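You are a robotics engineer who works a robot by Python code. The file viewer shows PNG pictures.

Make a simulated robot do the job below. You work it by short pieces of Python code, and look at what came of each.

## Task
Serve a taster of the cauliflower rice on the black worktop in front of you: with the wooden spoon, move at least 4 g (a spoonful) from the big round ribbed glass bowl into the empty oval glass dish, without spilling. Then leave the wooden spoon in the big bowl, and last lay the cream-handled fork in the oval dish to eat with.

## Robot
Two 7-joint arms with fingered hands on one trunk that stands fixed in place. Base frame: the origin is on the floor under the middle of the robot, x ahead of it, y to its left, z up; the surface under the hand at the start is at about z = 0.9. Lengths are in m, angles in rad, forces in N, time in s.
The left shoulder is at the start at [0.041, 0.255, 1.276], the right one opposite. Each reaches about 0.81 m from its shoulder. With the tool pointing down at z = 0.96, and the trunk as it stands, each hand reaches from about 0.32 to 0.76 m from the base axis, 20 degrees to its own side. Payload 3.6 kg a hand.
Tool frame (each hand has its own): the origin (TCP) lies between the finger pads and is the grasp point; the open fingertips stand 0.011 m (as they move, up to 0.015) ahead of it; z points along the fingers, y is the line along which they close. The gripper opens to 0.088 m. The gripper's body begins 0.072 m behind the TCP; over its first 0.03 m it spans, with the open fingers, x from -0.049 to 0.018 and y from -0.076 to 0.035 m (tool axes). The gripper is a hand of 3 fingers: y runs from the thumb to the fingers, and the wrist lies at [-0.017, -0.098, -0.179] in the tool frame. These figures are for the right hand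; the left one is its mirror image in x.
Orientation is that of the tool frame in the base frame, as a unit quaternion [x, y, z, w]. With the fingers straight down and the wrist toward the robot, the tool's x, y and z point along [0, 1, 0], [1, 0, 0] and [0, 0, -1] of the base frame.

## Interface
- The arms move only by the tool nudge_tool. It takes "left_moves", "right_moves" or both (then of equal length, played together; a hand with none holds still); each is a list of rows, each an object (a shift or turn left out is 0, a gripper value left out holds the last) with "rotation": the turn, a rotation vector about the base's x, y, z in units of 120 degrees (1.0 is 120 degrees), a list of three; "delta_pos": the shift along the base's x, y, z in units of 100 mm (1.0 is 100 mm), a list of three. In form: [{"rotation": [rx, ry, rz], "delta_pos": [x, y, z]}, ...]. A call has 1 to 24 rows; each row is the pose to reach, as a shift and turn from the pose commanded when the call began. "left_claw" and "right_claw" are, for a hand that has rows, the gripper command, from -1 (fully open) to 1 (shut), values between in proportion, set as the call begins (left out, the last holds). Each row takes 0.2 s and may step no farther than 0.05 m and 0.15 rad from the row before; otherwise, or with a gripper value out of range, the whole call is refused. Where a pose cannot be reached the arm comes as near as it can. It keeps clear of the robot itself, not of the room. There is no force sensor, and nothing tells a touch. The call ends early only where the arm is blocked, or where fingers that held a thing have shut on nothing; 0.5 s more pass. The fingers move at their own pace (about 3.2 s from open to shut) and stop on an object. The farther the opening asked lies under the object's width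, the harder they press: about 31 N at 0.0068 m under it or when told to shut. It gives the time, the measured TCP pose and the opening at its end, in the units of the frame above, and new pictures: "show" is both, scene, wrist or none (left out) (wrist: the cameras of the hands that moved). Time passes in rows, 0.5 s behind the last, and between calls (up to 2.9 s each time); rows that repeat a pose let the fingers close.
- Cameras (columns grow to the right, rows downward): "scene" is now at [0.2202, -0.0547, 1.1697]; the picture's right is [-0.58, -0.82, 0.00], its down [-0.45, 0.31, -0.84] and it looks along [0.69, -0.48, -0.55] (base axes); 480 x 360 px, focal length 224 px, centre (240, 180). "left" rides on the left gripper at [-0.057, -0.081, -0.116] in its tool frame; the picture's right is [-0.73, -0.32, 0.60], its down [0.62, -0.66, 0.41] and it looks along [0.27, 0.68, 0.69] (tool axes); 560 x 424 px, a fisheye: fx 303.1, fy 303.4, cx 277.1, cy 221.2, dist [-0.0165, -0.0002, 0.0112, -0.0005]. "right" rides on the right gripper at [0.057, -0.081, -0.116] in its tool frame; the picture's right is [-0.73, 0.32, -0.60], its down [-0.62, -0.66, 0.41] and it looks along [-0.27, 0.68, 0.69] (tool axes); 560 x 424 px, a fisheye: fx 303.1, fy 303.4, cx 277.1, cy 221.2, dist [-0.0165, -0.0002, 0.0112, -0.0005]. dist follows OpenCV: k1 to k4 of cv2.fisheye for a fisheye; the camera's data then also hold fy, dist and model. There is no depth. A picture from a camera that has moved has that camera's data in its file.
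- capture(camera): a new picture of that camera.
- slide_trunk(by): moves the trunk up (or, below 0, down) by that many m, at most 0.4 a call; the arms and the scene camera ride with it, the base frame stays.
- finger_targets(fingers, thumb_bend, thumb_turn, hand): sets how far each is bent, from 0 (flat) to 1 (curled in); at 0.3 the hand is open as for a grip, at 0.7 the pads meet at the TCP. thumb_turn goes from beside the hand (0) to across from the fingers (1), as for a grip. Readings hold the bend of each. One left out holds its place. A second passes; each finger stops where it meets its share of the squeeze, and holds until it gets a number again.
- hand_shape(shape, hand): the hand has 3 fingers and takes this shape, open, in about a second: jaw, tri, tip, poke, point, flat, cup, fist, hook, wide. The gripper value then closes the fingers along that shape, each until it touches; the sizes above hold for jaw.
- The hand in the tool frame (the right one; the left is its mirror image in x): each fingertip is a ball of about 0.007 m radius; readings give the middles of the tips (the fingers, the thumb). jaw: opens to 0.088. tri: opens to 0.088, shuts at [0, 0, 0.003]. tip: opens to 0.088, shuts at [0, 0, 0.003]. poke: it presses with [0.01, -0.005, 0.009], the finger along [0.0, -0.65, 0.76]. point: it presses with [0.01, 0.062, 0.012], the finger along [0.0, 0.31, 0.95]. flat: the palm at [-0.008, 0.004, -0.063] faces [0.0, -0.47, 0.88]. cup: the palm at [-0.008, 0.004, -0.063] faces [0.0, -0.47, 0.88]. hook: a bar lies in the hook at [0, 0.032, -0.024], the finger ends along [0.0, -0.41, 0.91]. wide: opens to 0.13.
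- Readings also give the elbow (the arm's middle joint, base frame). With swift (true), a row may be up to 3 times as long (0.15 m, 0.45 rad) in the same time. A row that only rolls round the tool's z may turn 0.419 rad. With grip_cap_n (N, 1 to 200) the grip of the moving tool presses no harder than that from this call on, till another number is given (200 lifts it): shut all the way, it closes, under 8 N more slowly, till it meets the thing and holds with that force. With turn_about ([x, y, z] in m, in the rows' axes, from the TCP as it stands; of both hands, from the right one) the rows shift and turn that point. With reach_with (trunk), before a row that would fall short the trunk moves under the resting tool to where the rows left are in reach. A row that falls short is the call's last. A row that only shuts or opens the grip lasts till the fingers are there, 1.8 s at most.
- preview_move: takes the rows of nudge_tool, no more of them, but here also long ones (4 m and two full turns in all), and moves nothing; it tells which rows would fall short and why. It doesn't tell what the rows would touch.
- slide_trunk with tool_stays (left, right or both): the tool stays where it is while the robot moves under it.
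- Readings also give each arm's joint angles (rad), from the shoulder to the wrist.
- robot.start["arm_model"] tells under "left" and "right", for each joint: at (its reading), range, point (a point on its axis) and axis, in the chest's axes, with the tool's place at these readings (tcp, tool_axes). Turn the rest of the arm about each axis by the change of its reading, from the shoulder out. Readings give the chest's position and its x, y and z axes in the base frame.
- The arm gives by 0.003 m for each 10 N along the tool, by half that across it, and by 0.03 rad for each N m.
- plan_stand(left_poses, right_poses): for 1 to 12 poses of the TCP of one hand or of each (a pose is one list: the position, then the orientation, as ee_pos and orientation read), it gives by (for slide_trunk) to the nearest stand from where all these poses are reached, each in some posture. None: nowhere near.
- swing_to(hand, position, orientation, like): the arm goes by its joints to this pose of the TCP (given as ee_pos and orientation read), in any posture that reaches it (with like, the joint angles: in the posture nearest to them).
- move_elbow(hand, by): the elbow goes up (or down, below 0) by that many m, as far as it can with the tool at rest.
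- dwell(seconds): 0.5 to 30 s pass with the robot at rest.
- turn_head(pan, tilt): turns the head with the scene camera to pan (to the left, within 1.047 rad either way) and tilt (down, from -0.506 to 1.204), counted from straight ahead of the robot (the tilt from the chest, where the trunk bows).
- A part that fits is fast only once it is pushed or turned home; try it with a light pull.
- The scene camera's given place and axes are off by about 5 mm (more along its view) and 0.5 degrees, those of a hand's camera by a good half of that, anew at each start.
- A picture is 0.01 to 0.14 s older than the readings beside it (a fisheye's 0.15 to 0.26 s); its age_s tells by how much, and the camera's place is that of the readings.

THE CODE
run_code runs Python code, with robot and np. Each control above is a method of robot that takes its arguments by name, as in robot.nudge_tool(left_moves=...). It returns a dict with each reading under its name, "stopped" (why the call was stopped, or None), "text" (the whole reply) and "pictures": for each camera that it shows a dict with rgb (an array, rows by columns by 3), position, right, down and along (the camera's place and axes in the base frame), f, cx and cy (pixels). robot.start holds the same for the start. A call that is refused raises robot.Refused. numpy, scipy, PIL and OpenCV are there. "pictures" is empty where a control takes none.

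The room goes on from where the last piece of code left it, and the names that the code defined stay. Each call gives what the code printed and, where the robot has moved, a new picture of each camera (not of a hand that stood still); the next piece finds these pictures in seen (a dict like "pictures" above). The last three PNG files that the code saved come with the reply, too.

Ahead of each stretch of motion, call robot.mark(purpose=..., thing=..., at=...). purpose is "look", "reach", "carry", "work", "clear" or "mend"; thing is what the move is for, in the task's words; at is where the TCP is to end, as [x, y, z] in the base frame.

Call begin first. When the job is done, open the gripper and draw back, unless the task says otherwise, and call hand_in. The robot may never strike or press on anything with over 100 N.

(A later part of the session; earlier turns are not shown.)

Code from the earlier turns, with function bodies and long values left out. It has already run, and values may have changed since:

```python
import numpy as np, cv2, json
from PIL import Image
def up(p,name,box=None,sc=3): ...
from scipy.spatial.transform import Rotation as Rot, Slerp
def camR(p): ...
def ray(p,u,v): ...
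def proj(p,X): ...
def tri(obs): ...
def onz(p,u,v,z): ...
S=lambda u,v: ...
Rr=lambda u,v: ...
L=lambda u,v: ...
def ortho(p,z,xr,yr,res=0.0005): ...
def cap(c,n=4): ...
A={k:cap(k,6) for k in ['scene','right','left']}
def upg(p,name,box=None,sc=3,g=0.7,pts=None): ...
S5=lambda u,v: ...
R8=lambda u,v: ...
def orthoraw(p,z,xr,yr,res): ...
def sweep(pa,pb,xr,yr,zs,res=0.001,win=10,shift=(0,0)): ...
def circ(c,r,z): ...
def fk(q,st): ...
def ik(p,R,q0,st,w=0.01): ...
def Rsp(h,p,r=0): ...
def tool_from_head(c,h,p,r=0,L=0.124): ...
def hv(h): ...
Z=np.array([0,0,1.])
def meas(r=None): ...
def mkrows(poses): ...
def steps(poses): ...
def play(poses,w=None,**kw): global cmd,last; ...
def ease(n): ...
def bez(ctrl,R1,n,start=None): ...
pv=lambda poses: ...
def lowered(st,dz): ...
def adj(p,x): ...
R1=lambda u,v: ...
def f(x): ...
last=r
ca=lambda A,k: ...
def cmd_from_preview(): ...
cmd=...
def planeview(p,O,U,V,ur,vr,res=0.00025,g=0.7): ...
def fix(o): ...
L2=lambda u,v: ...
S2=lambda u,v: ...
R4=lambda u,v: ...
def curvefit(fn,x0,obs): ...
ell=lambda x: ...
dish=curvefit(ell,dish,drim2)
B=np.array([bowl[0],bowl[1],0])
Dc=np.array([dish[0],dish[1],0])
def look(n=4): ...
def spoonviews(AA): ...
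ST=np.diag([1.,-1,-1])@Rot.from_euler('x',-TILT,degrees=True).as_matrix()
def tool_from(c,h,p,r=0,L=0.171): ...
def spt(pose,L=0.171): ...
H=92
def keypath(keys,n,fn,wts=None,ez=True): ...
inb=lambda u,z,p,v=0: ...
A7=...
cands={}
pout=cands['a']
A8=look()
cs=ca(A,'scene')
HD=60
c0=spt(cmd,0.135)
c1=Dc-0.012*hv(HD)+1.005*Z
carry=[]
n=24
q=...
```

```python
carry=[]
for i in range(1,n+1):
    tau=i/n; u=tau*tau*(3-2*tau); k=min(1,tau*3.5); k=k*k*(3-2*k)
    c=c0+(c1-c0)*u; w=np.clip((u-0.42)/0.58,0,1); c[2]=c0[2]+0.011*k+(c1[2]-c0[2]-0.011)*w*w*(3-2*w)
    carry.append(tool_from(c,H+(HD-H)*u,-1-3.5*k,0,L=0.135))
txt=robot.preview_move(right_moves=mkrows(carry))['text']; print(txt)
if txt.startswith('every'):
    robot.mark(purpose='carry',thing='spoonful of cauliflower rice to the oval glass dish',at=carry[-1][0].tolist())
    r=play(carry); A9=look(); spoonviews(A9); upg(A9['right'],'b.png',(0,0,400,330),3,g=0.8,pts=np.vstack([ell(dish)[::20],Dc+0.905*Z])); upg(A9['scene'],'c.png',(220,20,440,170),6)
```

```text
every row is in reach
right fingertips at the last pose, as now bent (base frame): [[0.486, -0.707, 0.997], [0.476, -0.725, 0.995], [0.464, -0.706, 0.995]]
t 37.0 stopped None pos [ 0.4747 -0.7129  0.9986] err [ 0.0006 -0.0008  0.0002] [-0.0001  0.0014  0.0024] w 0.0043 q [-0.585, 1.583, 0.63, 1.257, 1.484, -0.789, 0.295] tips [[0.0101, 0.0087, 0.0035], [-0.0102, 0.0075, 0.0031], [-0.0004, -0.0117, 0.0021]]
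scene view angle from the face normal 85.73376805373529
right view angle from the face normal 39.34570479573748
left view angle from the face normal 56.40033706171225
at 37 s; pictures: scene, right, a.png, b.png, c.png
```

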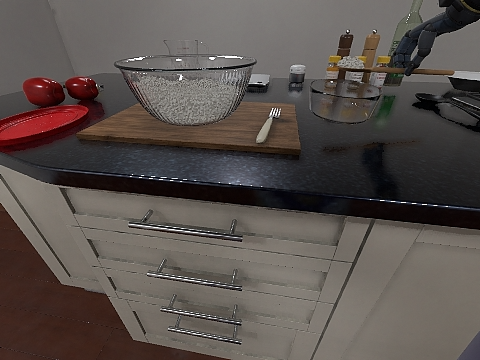

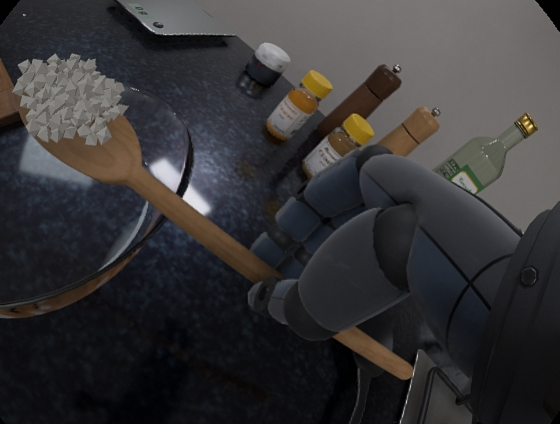

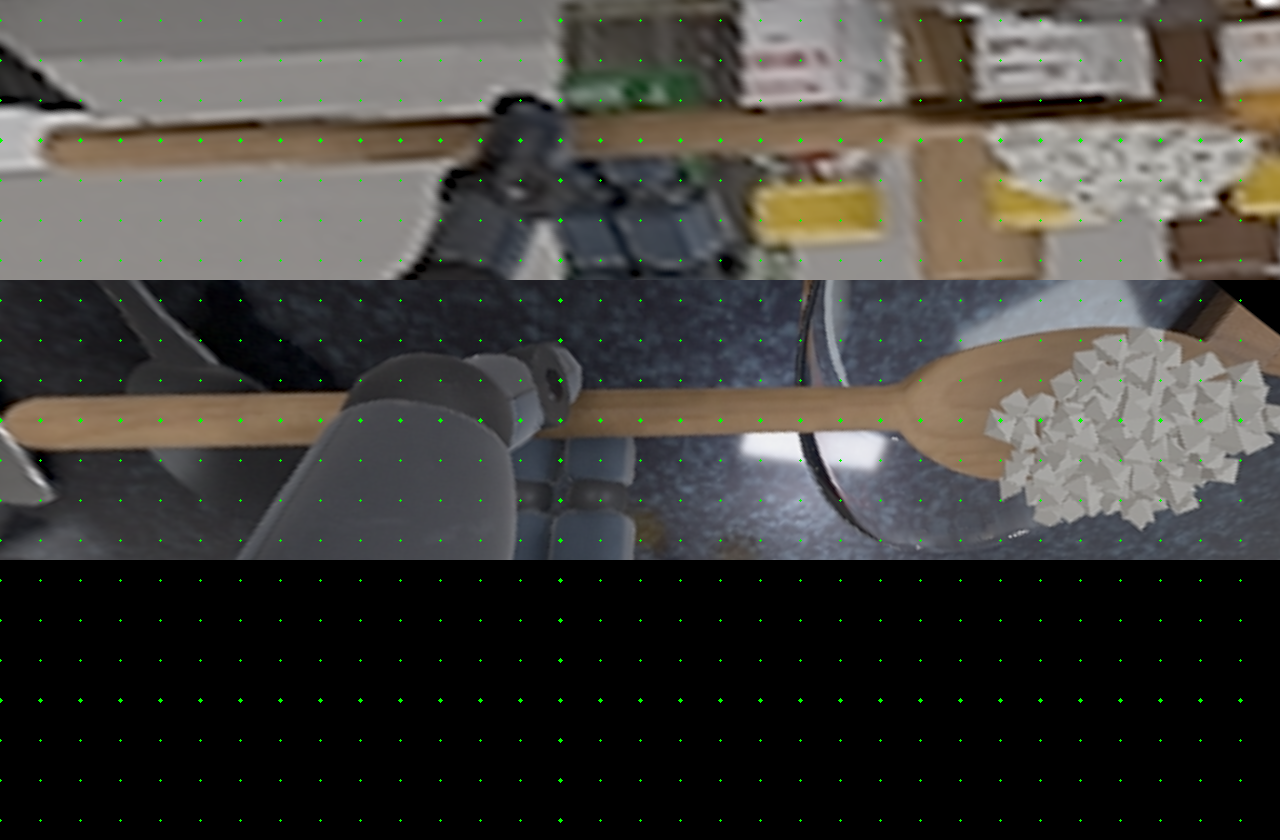

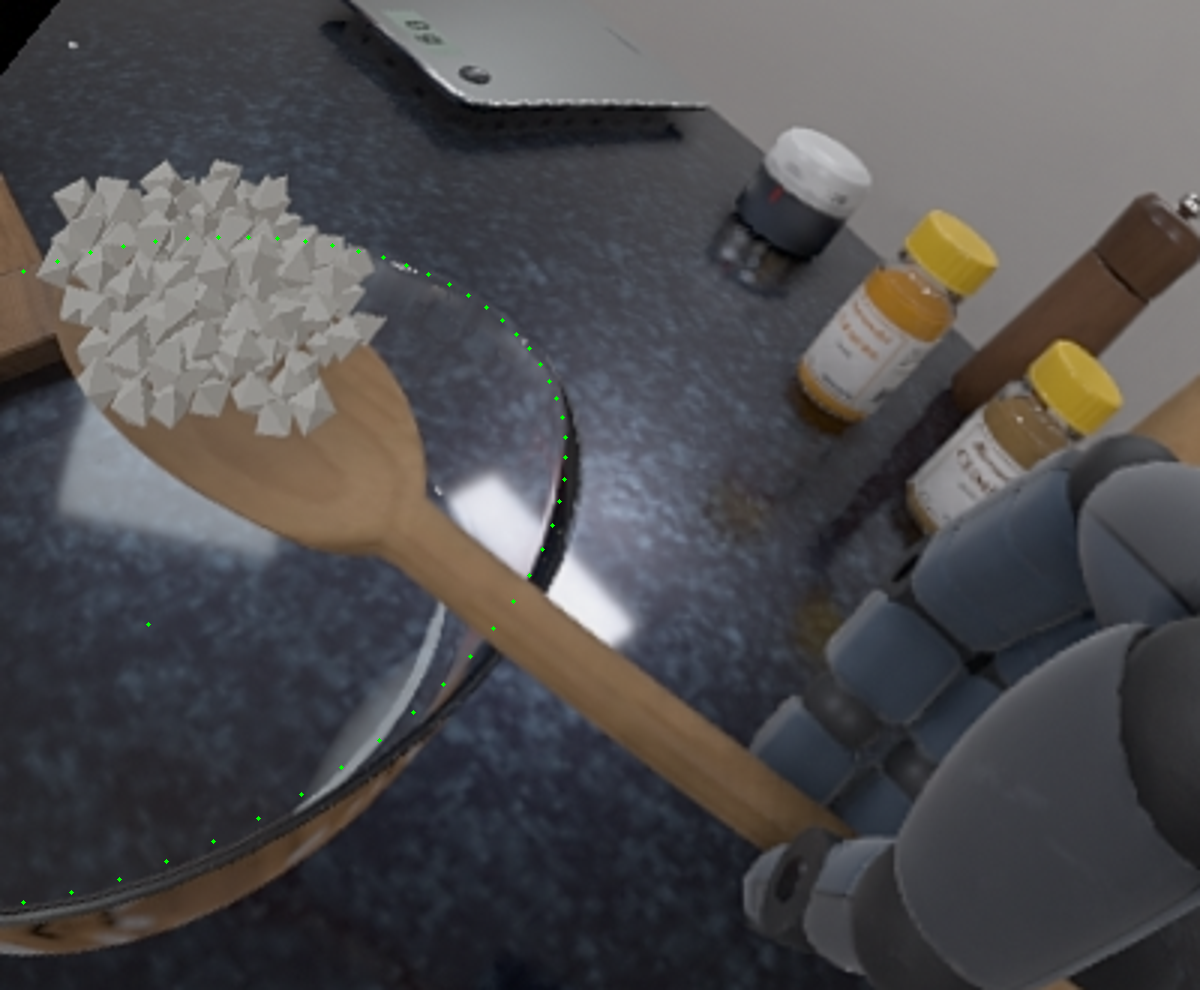

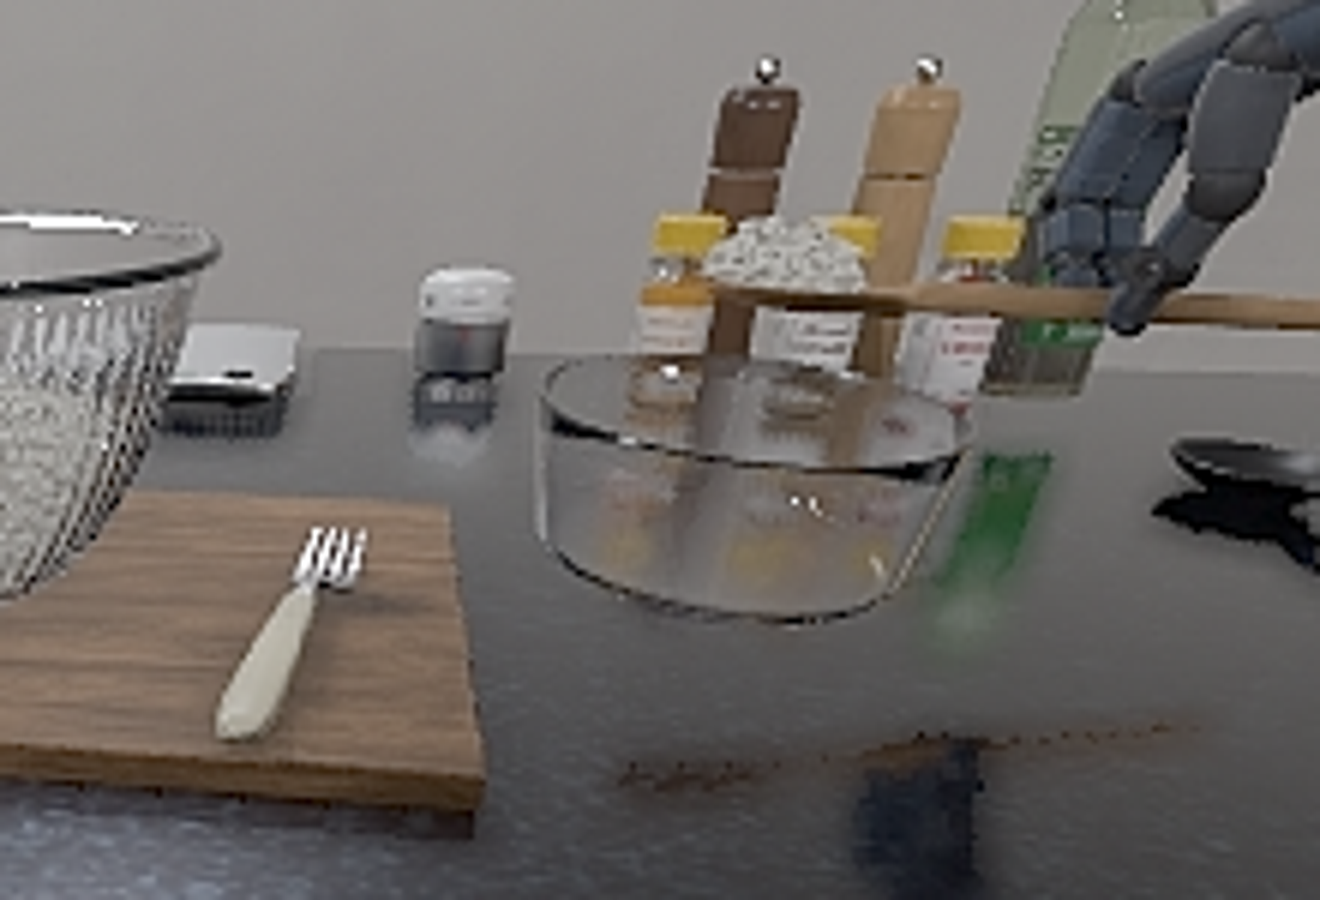

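```python
speck=onz(A9['right'],24.3,15,0.902); print('speck',speck,[proj(ca(A,k),speck) for k in ['left','right']])
ind=lambda u,z,p,h,r_: tool_from(Dc+u*hv(HD)+z*Z,h,p,r_)
T=spt(cmd); u0=(T-Dc)@hv(HD)
dump=keypath([(u0,T[2],-4.5,60,0),(0.012,0.977,8,60,0),(0.005,0.952,24,61,0),(0.0,0.938,42,62,0),(-0.005,0.94,66,64,0)],20,ind,[1,1,0.002,0,0])
E=ell(dish)[::10]
for q in dump:
    X=np.array([spt(q,L) for L in np.arange(-0.13,0.172,0.002)])
    print(q[0],spt(q),'gap %.4f'%(np.linalg.norm(X[:,None]-E[None],axis=2).min()-0.014))
txt=robot.preview_move(right_moves=mkrows(dump))['text']; print(txt,steps(dump))
if txt.startswith('every'):
    robot.mark(purpose='work',thing='cauliflower rice into the oval glass dish',at=dump[-1][0].tolist())
    r=play(dump); A10=look(); upg(A10['right'],'b.png',(0,0,400,330),3,g=0.8); upg(A10['scene'],'c.png',(220,20,440,170),6)
```

```text
speck [ 0.8397 -0.4149  0.902 ] [array([[449.0211,  80.8194]]), array([[242.5303, 153.4605]])]
[ 0.4739 -0.7125  0.9983] [ 0.5578 -0.5637  1.0068] gap 0.0240
[ 0.4732 -0.7136  0.9983] [ 0.5572 -0.5647  1.004 ] gap 0.0230
[ 0.4723 -0.7153  0.9985] [ 0.5563 -0.5663  0.9996] gap 0.0214
[ 0.4712 -0.7172  0.9992] [ 0.5551 -0.5683  0.994 ] gap 0.0194
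[ 0.4701 -0.719   1.0007] [ 0.5538 -0.5705  0.9874] gap 0.0172
[ 0.4693 -0.7203  1.0033] [ 0.5526 -0.5727  0.9802] gap 0.0150
[ 0.4692 -0.7208  1.007 ] [ 0.5514 -0.5747  0.9727] gap 0.0131
[ 0.4704 -0.7203  1.0121] [ 0.5503 -0.5766  0.9648] gap 0.0114
[ 0.4727 -0.7184  1.0186] [ 0.5493 -0.5783  0.9573] gap 0.0108
[ 0.4757 -0.715   1.0268] [ 0.5484 -0.58    0.9509] gap 0.0117
[ 0.4795 -0.7096  1.0354] [ 0.5475 -0.5815  0.9448] gap 0.0132
[ 0.4842 -0.7026  1.0448] [ 0.5467 -0.5828  0.9399] gap 0.0161
[ 0.4894 -0.6943  1.0558] [ 0.546 -0.584  0.938] gap 0.0212
[ 0.4949 -0.6855  1.067 ] [ 0.5454 -0.5851  0.938 ] gap 0.0270
[ 0.5003 -0.6765  1.0764] [ 0.5448 -0.5861  0.9382] gap 0.0320
[ 0.5054 -0.6678  1.0841] [ 0.5444 -0.5869  0.9385] gap 0.0362
[ 0.5098 -0.66    1.0901] [ 0.544  -0.5875  0.939 ] gap 0.0395
[ 0.5133 -0.6538  1.0943] [ 0.5438 -0.588   0.9395] gap 0.0418
[ 0.5155 -0.6498  1.097 ] [ 0.5436 -0.5882  0.9399] gap 0.0433
[ 0.5162 -0.6483  1.0978] [ 0.5435 -0.5883  0.94  ] gap 0.0438
every row is in reach
right fingertips at the last pose, as now bent (base frame): [[0.524, -0.65, 1.088], [0.521, -0.658, 1.106], [0.504, -0.646, 1.097]] (np.float64(0.015256648233211649), 0.10218724281358944)
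t 41.4 stopped None pos [ 0.5158 -0.6475  1.0973] err [-0.0004  0.0008 -0.0005] [ 0.0019  0.0056 -0.0019] w 0.0043 q [-0.726, 2.124, 0.506, 1.573, 0.668, -1.426, 0.642] tips [[0.0101, 0.0087, 0.0035], [-0.0102, 0.0075, 0.0031], [-0.0004, -0.0117, 0.0021]]
at 41 s; pictures: scene, right, b.png, c.png
```

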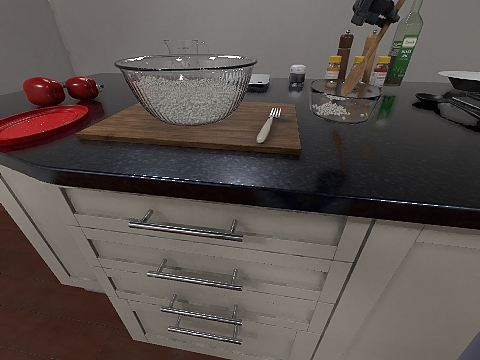

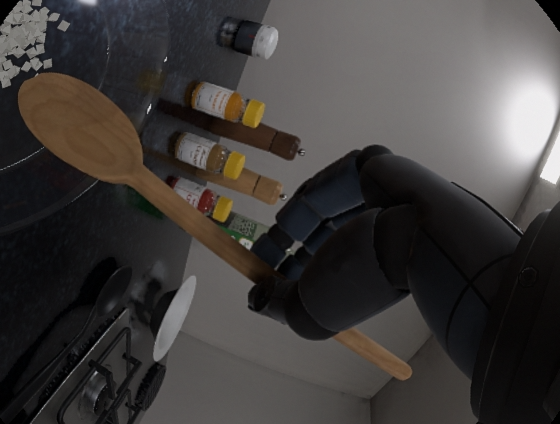

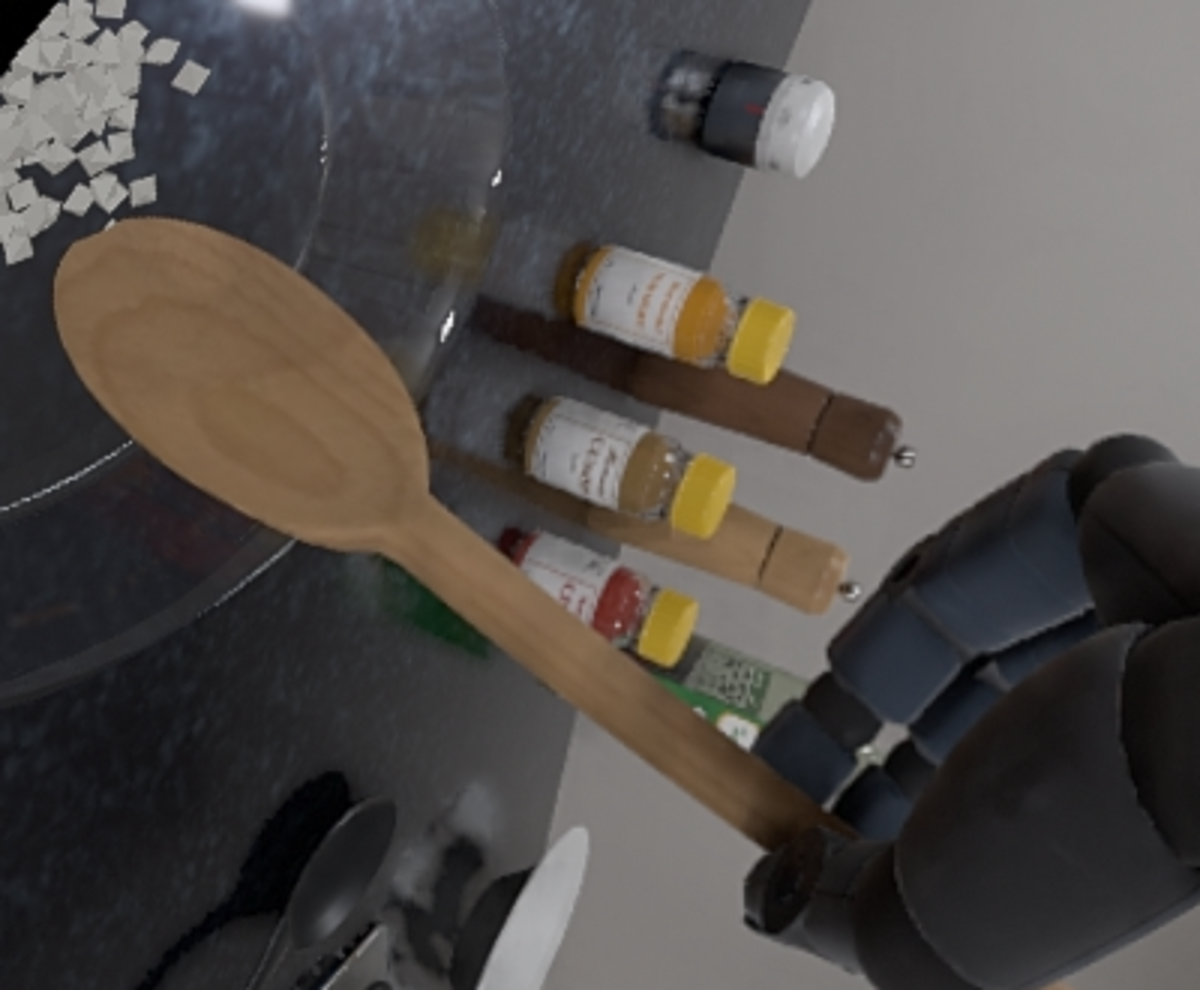

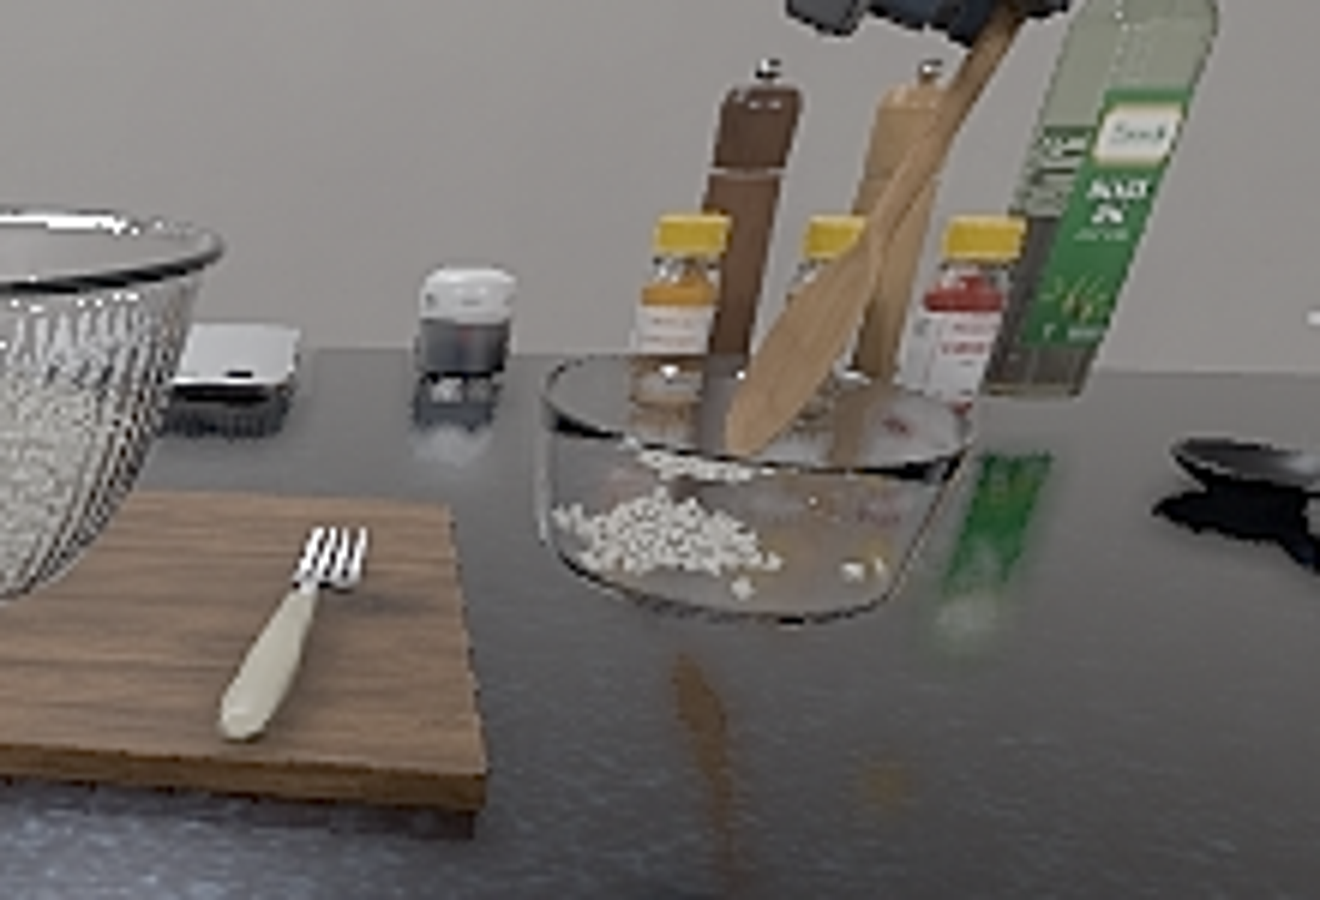

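```python
X1=np.array([0,-1.,0]);Y1=np.array([1.,0,0])
ims=[planeview(A10[k],Dc+0.909*Z,X1,Y1,(-0.09,0.06),(-0.07,0.08),g=0.8) for k in ['right','scene']]
ims2=[planeview(A7['right'],np.array([0.68,-0.30,0.977]),X1,Y1,(-0.075,0.075),(-0.075,0.075),g=1.0)]
pz=meas(); 
c=A9['right']; hc=spt(carry[-1],0.14)+0.008*Z; d=hc-c['position']; d/=np.linalg.norm(d); U=np.cross(d,Z);U/=np.linalg.norm(U);V=np.cross(U,d)
ims2.append(planeview(c,hc,U,V,(-0.075,0.075),(-0.075,0.075),g=1.0))
Image.fromarray(np.vstack([np.hstack([i[:600,:600] for i in ims]),np.hstack([i[:600,:600] for i in ims2])])).save('a.png')
upg(A10['left'],'b.png',(320,0,560,260),4)
```

```text
at 41 s; pictures: a.png, b.png
```

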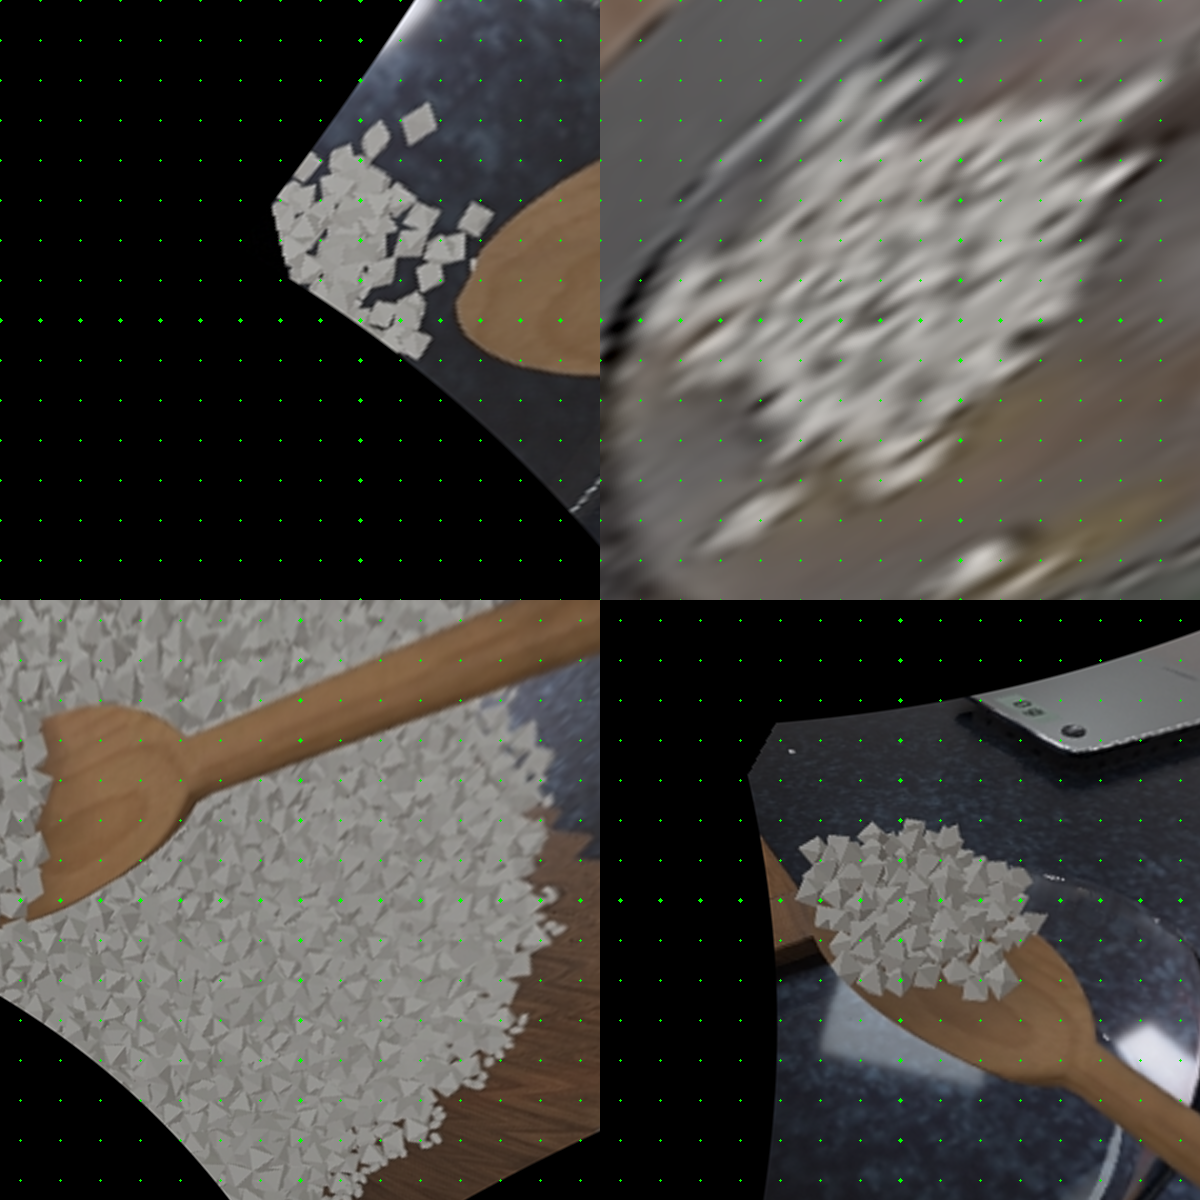

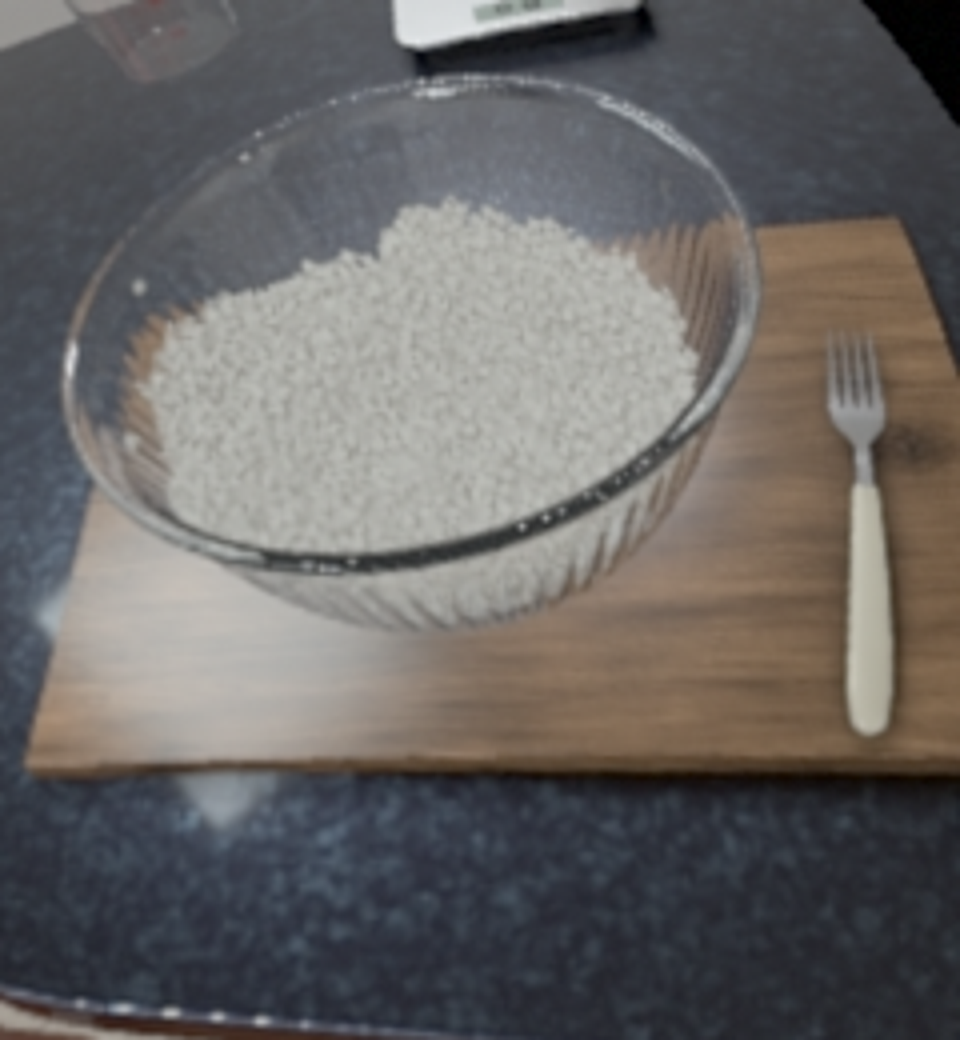

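```python
rng=np.random.default_rng(0)
OV=np.array([[1,0,0],[-1,0,0],[0,1,0],[0,-1,0],[0,0,1],[0,0,-1.]]);OF=[(a,b,c_) for a in (0,1) for b in (2,3) for c_ in (4,5)]
def render(P,cam,rad=0.0048,sc=3):
    Hh,W=424*sc,560*sc; zb=np.full((Hh,W),9.);im=np.full((Hh,W),60.)
    for c in P:
        V=(OV*rad*rng.uniform(0.9,1.1,3))@Rot.random(random_state=rng).as_matrix().T+c; uv=proj(cam,V)*sc; dd=np.linalg.norm(V-cam['position'],axis=1)
        for f_ in OF:
            f_=list(f_);n=V[f_].mean(0)-c;n/=np.linalg.norm(n)
            if n@(cam['position']-c)<0: continue
            q=uv[f_];x0,y0=np.maximum(np.floor(q.min(0)).astype(int),0);x1,y1=np.minimum(np.ceil(q.max(0)).astype(int),[W,Hh])
            if x1<=x0 or y1<=y0: continue
            M=np.c_[q,np.ones(3)]
            if abs(np.linalg.det(M))<1e-6: continue
            xx,yy=np.meshgrid(np.arange(x0,x1)+.5,np.arange(y0,y1)+.5);b=np.stack([xx,yy,np.ones_like(xx)],-1)@np.linalg.inv(M)
            z=b@dd[f_];m=(b.min(-1)>=0)&(z<zb[y0:y1,x0:x1]);zb[y0:y1,x0:x1][m]=z[m];im[y0:y1,x0:x1][m]=108+38*n[2]+rng.normal()*2
    im=cv2.resize(im,(560,424),interpolation=cv2.INTER_AREA);o=dict(cam);o['rgb']=np.dstack([im]*3);return o
row1=[planeview(A7['right'],np.array([0.65,-0.30,0.977]),X1,Y1,(-0.035,0.035),(-0.035,0.035),res=0.0002,g=1.0)[:350,:350]]
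row2=[planeview(A9['right'],hc,U,V,(-0.03,0.04),(-0.035,0.035),res=0.0002,g=1.0)[:350,:350]]
Rs9=carry[-1][1]@ST.T
for sp_ in [0.004,0.005,0.006]:
    g=np.stack(np.meshgrid(np.arange(-0.045,0.045,sp_),np.arange(-0.045,0.045,sp_),np.arange(-0.012,0.03,sp_)),-1).reshape(-1,3); g=g+rng.uniform(-.4,.4,g.shape)*sp_
    o=render(g[g[:,2]<0]+[0.65,-0.30,0.975],A7['right'])
    row1.append(planeview(o,np.array([0.65,-0.30,0.977]),X1,Y1,(-0.035,0.035),(-0.035,0.035),res=0.0002,g=1.0)[:350,:350])
    h=g[(g[:,2]>0)&(((g/[0.029,0.02,0.021])**2).sum(1)<1)]; print(sp_,len(h),len(h)*sp_**3*1e6)
    o=render(h@Rs9.T+spt(carry[-1],0.141)-0.005*Z,A9['right'])
    row2.append(planeview(o,hc,U,V,(-0.03,0.04),(-0.035,0.035),res=0.0002,g=1.0)[:350,:350])
Image.fromarray(np.vstack([np.hstack(row1),np.hstack(row2)])).save('a.png')
```

```text
0.004 396 25.344
0.005 192 24.000000000000004
0.006 117 25.272000000000002
at 41 s; pictures: a.png
```

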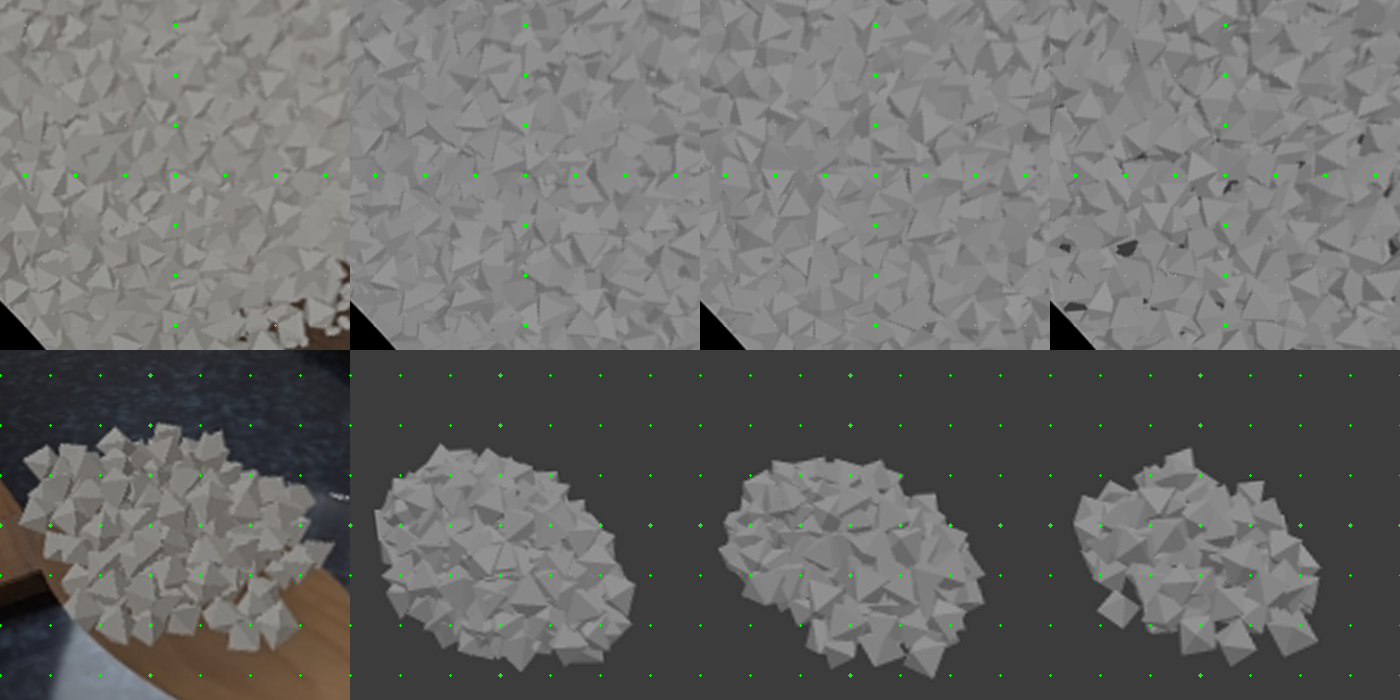

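```python
H=93
def tippath(keys,n,L=0.171):
    return keypath(keys,n,lambda x,y,z,h,p:tool_from([x,y,z],h,p,0,L),[1,1,1,0.001,0.001])
bp=lambda u,z,v: B+u*hv(H)+v*hv(H-90)+z*Z
T=spt(cmd); v=-0.024
back=tippath([(*T,64,66),(0.548,-0.578,1.0,66,56),(0.575,-0.51,1.058,74,45),(0.63,-0.39,1.068,86,38),(*bp(-0.052,1.02,v),H,38)],16)
sc=keypath([(-0.052,1.02,38,v),(-0.024,0.981,38,v),(0.004,0.963,35,v),(0.038,0.953,30,v),(0.068,0.952,26,v+0.002),(0.079,0.971,20,v+0.004),(0.078,1.0,12.3,v+0.006),(0.068,1.03,4.2,v+0.01),(0.048,1.06,-2,v+0.016)],24,inb,[1,1,0.001,1])
for q in back+sc:
    X=np.array([spt(q,L) for L in np.arange(-0.13,0.172,0.002)]); rr=np.linalg.norm(X[:,:2]-B[:2],axis=1)
    print(spt(q),'%.3f %.3f'%(np.hypot(rr-0.131,X[:,2]-1.0257).min()-0.011,np.linalg.norm(X[:,None]-E[None],axis=2).min()-0.014),end=' | ')
txt=robot.preview_move(right_moves=mkrows(back[1::2]+sc[1::2]))['text']; print(txt,steps(back),steps(back+sc))
if txt.startswith('every'):
    robot.mark(purpose='carry',thing='wooden spoon to the big glass bowl',at=back[-1][0].tolist())
    r=play(back)
    txt=robot.preview_move(right_moves=mkrows(sc))['text']; print(txt)
    if not r['stopped'] and txt.startswith('every'):
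        robot.mark(purpose='work',thing='cauliflower rice in the big glass bowl',at=sc[-1][0].tolist())
        r=play(sc)
    A11=look(); spoonviews(A11); upg(A11['right'],'b.png',(0,20,200,220),5,g=1.0); upg(A11['scene'],'c.png',(140,20,240,80),10)
```

```text
[ 0.5436 -0.5883  0.9448] 0.233 0.045 | [ 0.544  -0.5873  0.9582] 0.228 0.050 | [ 0.5453 -0.5842  0.9776] 0.220 0.061 | [ 0.5479 -0.5782  0.9993] 0.211 0.068 | [ 0.5534 -0.5643  1.0225] 0.194 0.071 | [ 0.5636 -0.5382  1.0455] 0.167 0.076 | [ 0.5758 -0.5081  1.0583] 0.138 0.084 | [ 0.5894 -0.4765  1.0628] 0.106 0.094 | [ 0.6048 -0.4424  1.066 ] 0.073 0.114 | [ 0.6203 -0.4097  1.0677] 0.045 0.138 | [ 0.6343 -0.3816  1.0673] 0.032 0.158 | [ 0.6467 -0.3581  1.0583] 0.028 0.170 | [ 0.6573 -0.3391  1.0446] 0.032 0.175 | [ 0.6655 -0.3248  1.0319] 0.032 0.179 | [ 0.6707 -0.3159  1.0231] 0.032 0.180 | [ 0.6726 -0.3128  1.02  ] 0.031 0.181 | [ 0.6726 -0.3122  1.0187] 0.031 0.180 | [ 0.6725 -0.3104  1.0149] 0.029 0.179 | [ 0.6723 -0.3073  1.0091] 0.026 0.176 | [ 0.6721 -0.3027  1.0018] 0.023 0.174 | [ 0.6718 -0.2965  0.9935] 0.021 0.172 | [ 0.6714 -0.2888  0.9848] 0.019 0.170 | [ 0.6709 -0.2792  0.9762] 0.017 0.168 | [ 0.6702 -0.2669  0.968 ] 0.015 0.165 | [ 0.6695 -0.2531  0.9615] 0.013 0.162 | [ 0.6687 -0.2379  0.9559] 0.011 0.157 | [ 0.6679 -0.2218  0.9529] 0.009 0.152 | [ 0.6678 -0.2036  0.9522] 0.011 0.151 | [ 0.6685 -0.1899  0.9533] 0.008 0.146 | [ 0.6696 -0.1819  0.9694] 0.009 0.141 | [ 0.6707 -0.182   0.9848] 0.008 0.135 | [ 0.6718 -0.1826  0.9998] 0.008 0.130 | [ 0.6735 -0.1855  1.0134] 0.007 0.124 | [ 0.6755 -0.1904  1.0255] 0.007 0.118 | [ 0.6774 -0.1952  1.0357] 0.009 0.115 | [ 0.6793 -0.2002  1.0443] 0.011 0.113 | [ 0.6809 -0.2049  1.051 ] 0.013 0.112 | [ 0.6822 -0.2087  1.0559] 0.015 0.111 | [ 0.6831 -0.2112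  1.059 ] 0.017 0.111 | [ 0.6834 -0.2121  1.06  ] 0.017 0.111 | every row is in reach
right fingertips at the last pose, as now bent (base frame): [[0.701, -0.372, 1.056], [0.703, -0.392, 1.055], [0.682, -0.383, 1.055]] (np.float64(0.03662732047590249), 0.08820101227879995) (np.float64(0.03662732047590249), 0.08820101227879995)
t 45.6 stopped None pos [ 0.6817 -0.445   1.1289] err [ 0.0004 -0.0002  0.0005] [0.0016 0.0057 0.0011] w 0.0043 q [-0.88, 2.45, 0.834, 1.265, 1.192, -0.958, 0.424] tips [[0.0101, 0.0087, 0.0035], [-0.0102, 0.0075, 0.0031], [-0.0004, -0.0117, 0.0021]]
every row is in reach
right fingertips at the last pose, as now bent (base frame): [[0.702, -0.372, 1.056], [0.703, -0.392, 1.055], [0.682, -0.383, 1.055]]
t 50.8 stopped None pos [ 0.6932 -0.3845  1.0578] err [-0.0009 -0.0017 -0.0002] [0.0025 0.0012 0.0029] w 0.0043 q [-1.103, 2.372, 1.042, 1.1, 1.78, -0.733, 0.271] tips [[0.0101, 0.0087, 0.0035], [-0.0102, 0.0075, 0.0031], [-0.0004, -0.0117, 0.0021]]
scene view angle from the face normal 89.7073056651136
right view angle from the face normal 38.813763584367315
left view angle from the face normal 51.94291834754092
at 51 s; pictures: scene, right, a.png, b.png, c.png
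```

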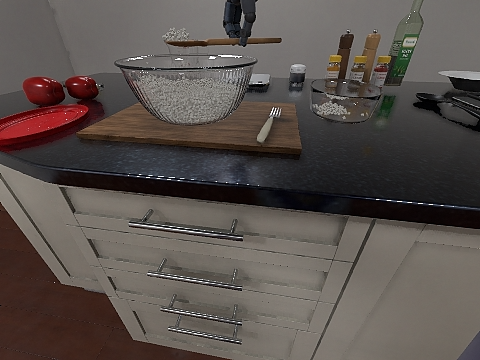

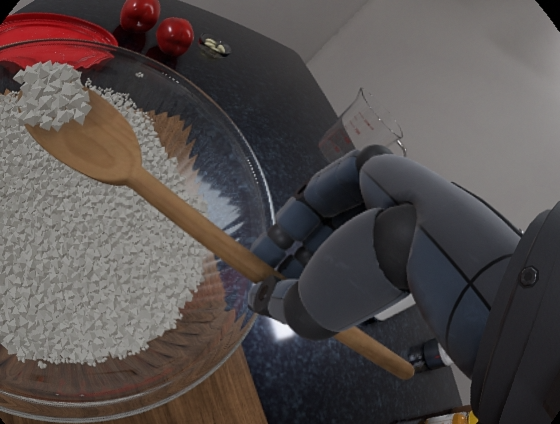

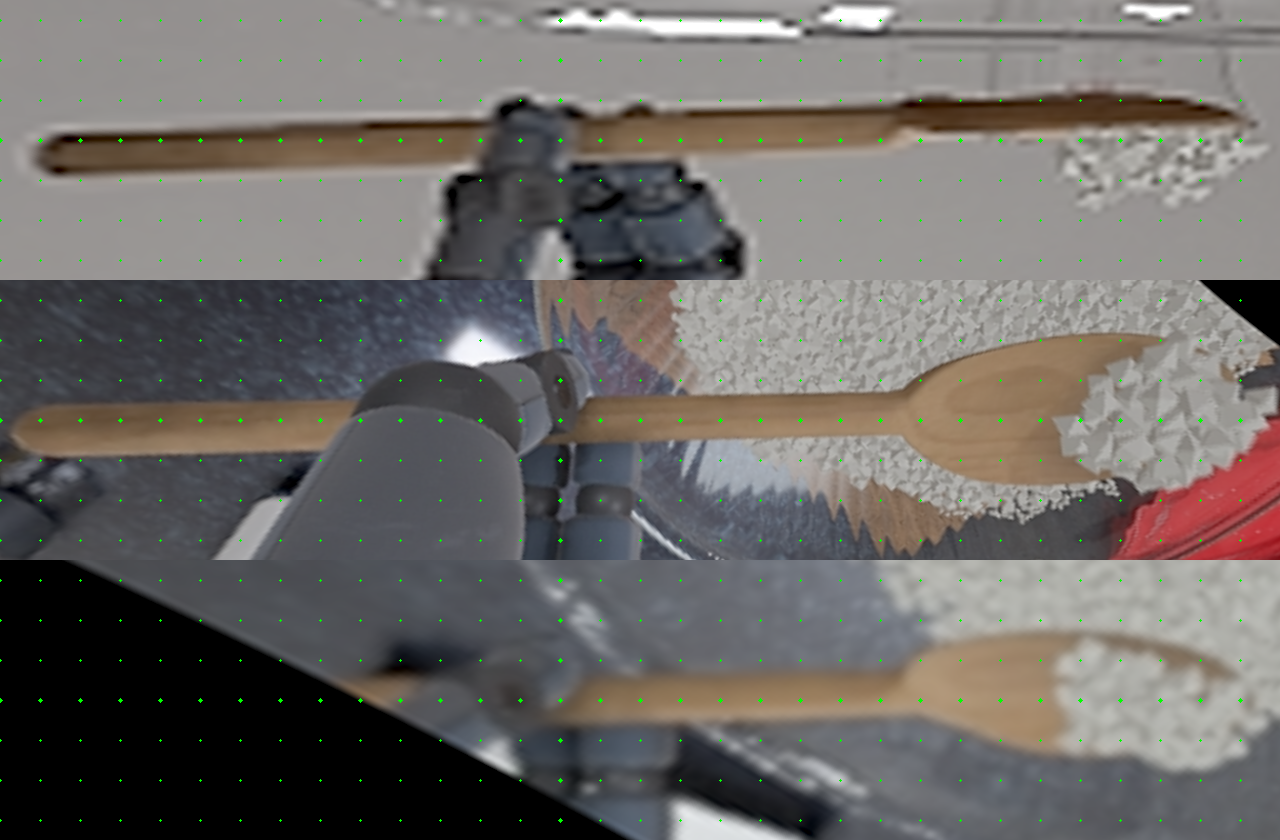

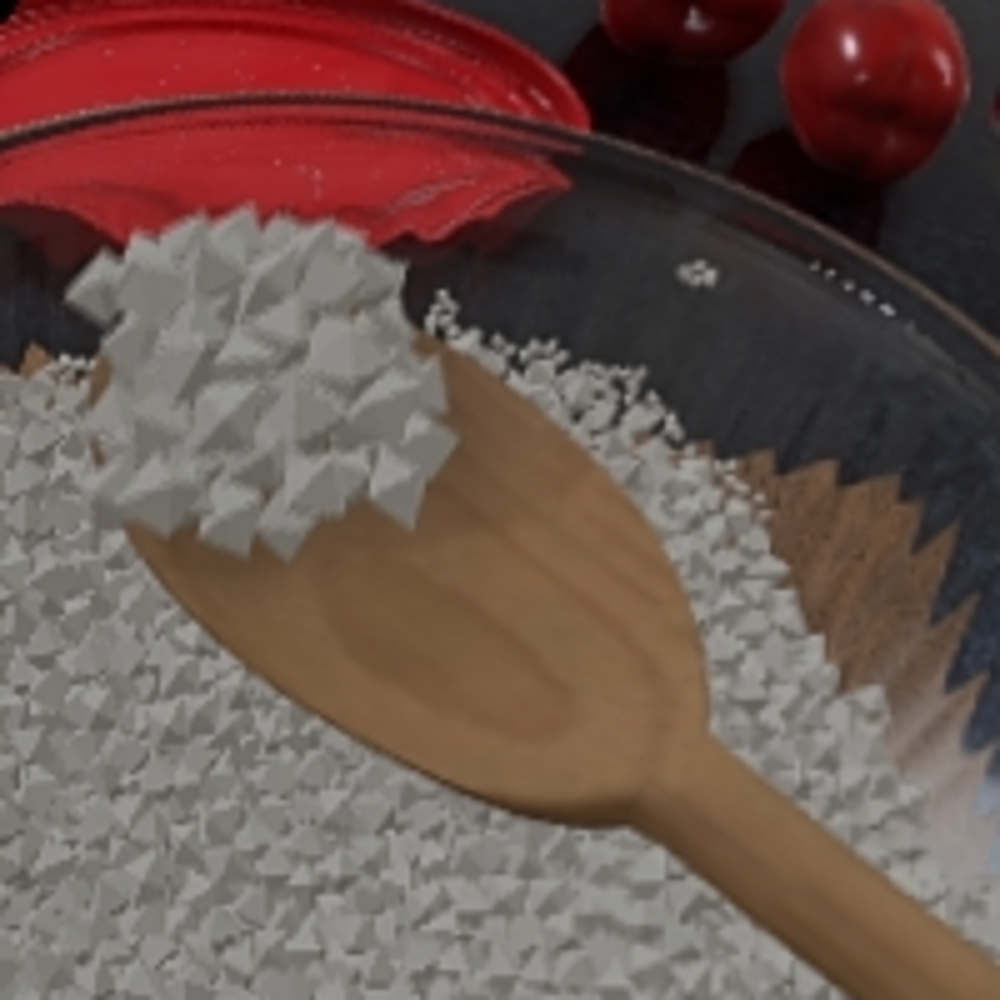

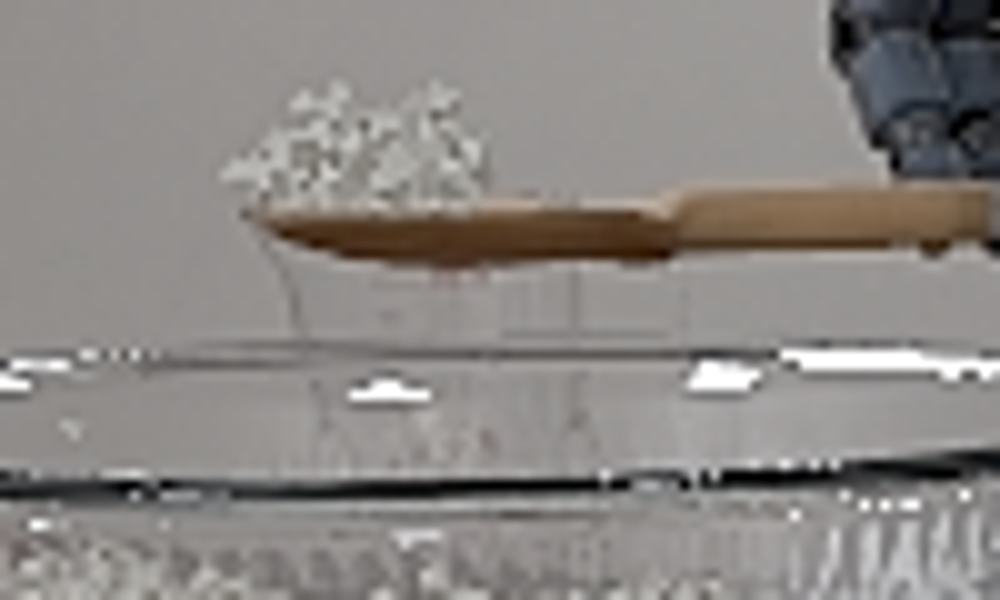

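```python
c0=spt(cmd,0.135); c1=Dc-0.014*hv(HD)+1.006*Z
carry2=[]
for i in range(1,n+1):
    tau=i/n; u=tau*tau*(3-2*tau); k=min(1,tau*3.5); k=k*k*(3-2*k)
    c=c0+(c1-c0)*u; w=np.clip((u-0.42)/0.58,0,1); c[2]=c0[2]+0.012*k+(c1[2]-c0[2]-0.012)*w*w*(3-2*w)
    carry2.append(tool_from(c,H+(HD-H)*u,-2-4.5*k,0,L=0.135))
txt=robot.preview_move(right_moves=mkrows(carry2))['text']; print(txt)
if txt.startswith('every'):
    robot.mark(purpose='carry',thing='spoonful of cauliflower rice to the oval glass dish',at=carry2[-1][0].tolist())
    r=play(carry2); A12=look(1); upg(A12['right'],'a.png',(0,0,400,330),3,g=0.8)
    T=spt(cmd); u0=(T-Dc)@hv(HD)
    dump=keypath([(u0,T[2],-6.5,60,0),(0.012,0.977,8,60,0),(0.006,0.952,24,61,0),(0.002,0.941,42,62,0),(-0.003,0.943,66,64,0)],20,ind,[1,1,0.002,0,0])
    txt=robot.preview_move(right_moves=mkrows(dump))['text']; print(txt,steps(dump))
    if not r['stopped'] and txt.startswith('every'):
        robot.mark(purpose='work',thing='cauliflower rice into the oval glass dish',at=dump[-1][0].tolist())
        r=play(dump); A13=look(); upg(A13['left'],'b.png',(320,0,560,260),4); upg(A13['scene'],'c.png',(220,20,440,170),6)
```

```text
every row is in reach
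right fingertips at the last pose, as now bent (base frame): [[0.485, -0.709, 0.993], [0.475, -0.726, 0.991], [0.463, -0.708, 0.992]]
t 56.8 stopped None pos [ 0.4719 -0.7136  0.9942] err [-0.0014 -0.     -0.0005] [-0.0008 -0.0012  0.0074] w 0.0043 q [-0.595, 1.574, 0.637, 1.239, 1.538, -0.775, 0.255] tips [[0.0101, 0.0087, 0.0035], [-0.0102, 0.0075, 0.0031], [-0.0004, -0.0117, 0.0021]]
every row is in reach
right fingertips at the last pose, as now bent (base frame): [[0.525, -0.649, 1.091], [0.522, -0.656, 1.109], [0.505, -0.644, 1.1]] (np.float64(0.015708923528369573), 0.10674581533359864)
t 61.3 stopped None pos [ 0.5153 -0.6469  1.1014] err [-0.0019 -0.0003  0.0006] [ 0.0026  0.0027 -0.0035] w 0.0043 q [-0.738, 2.117, 0.532, 1.574, 0.66, -1.442, 0.632] tips [[0.0101, 0.0087, 0.0035], [-0.0102, 0.0075, 0.0031], [-0.0004, -0.0117, 0.0021]]
at 61 s; pictures: scene, right, a.png, b.png, c.png
```

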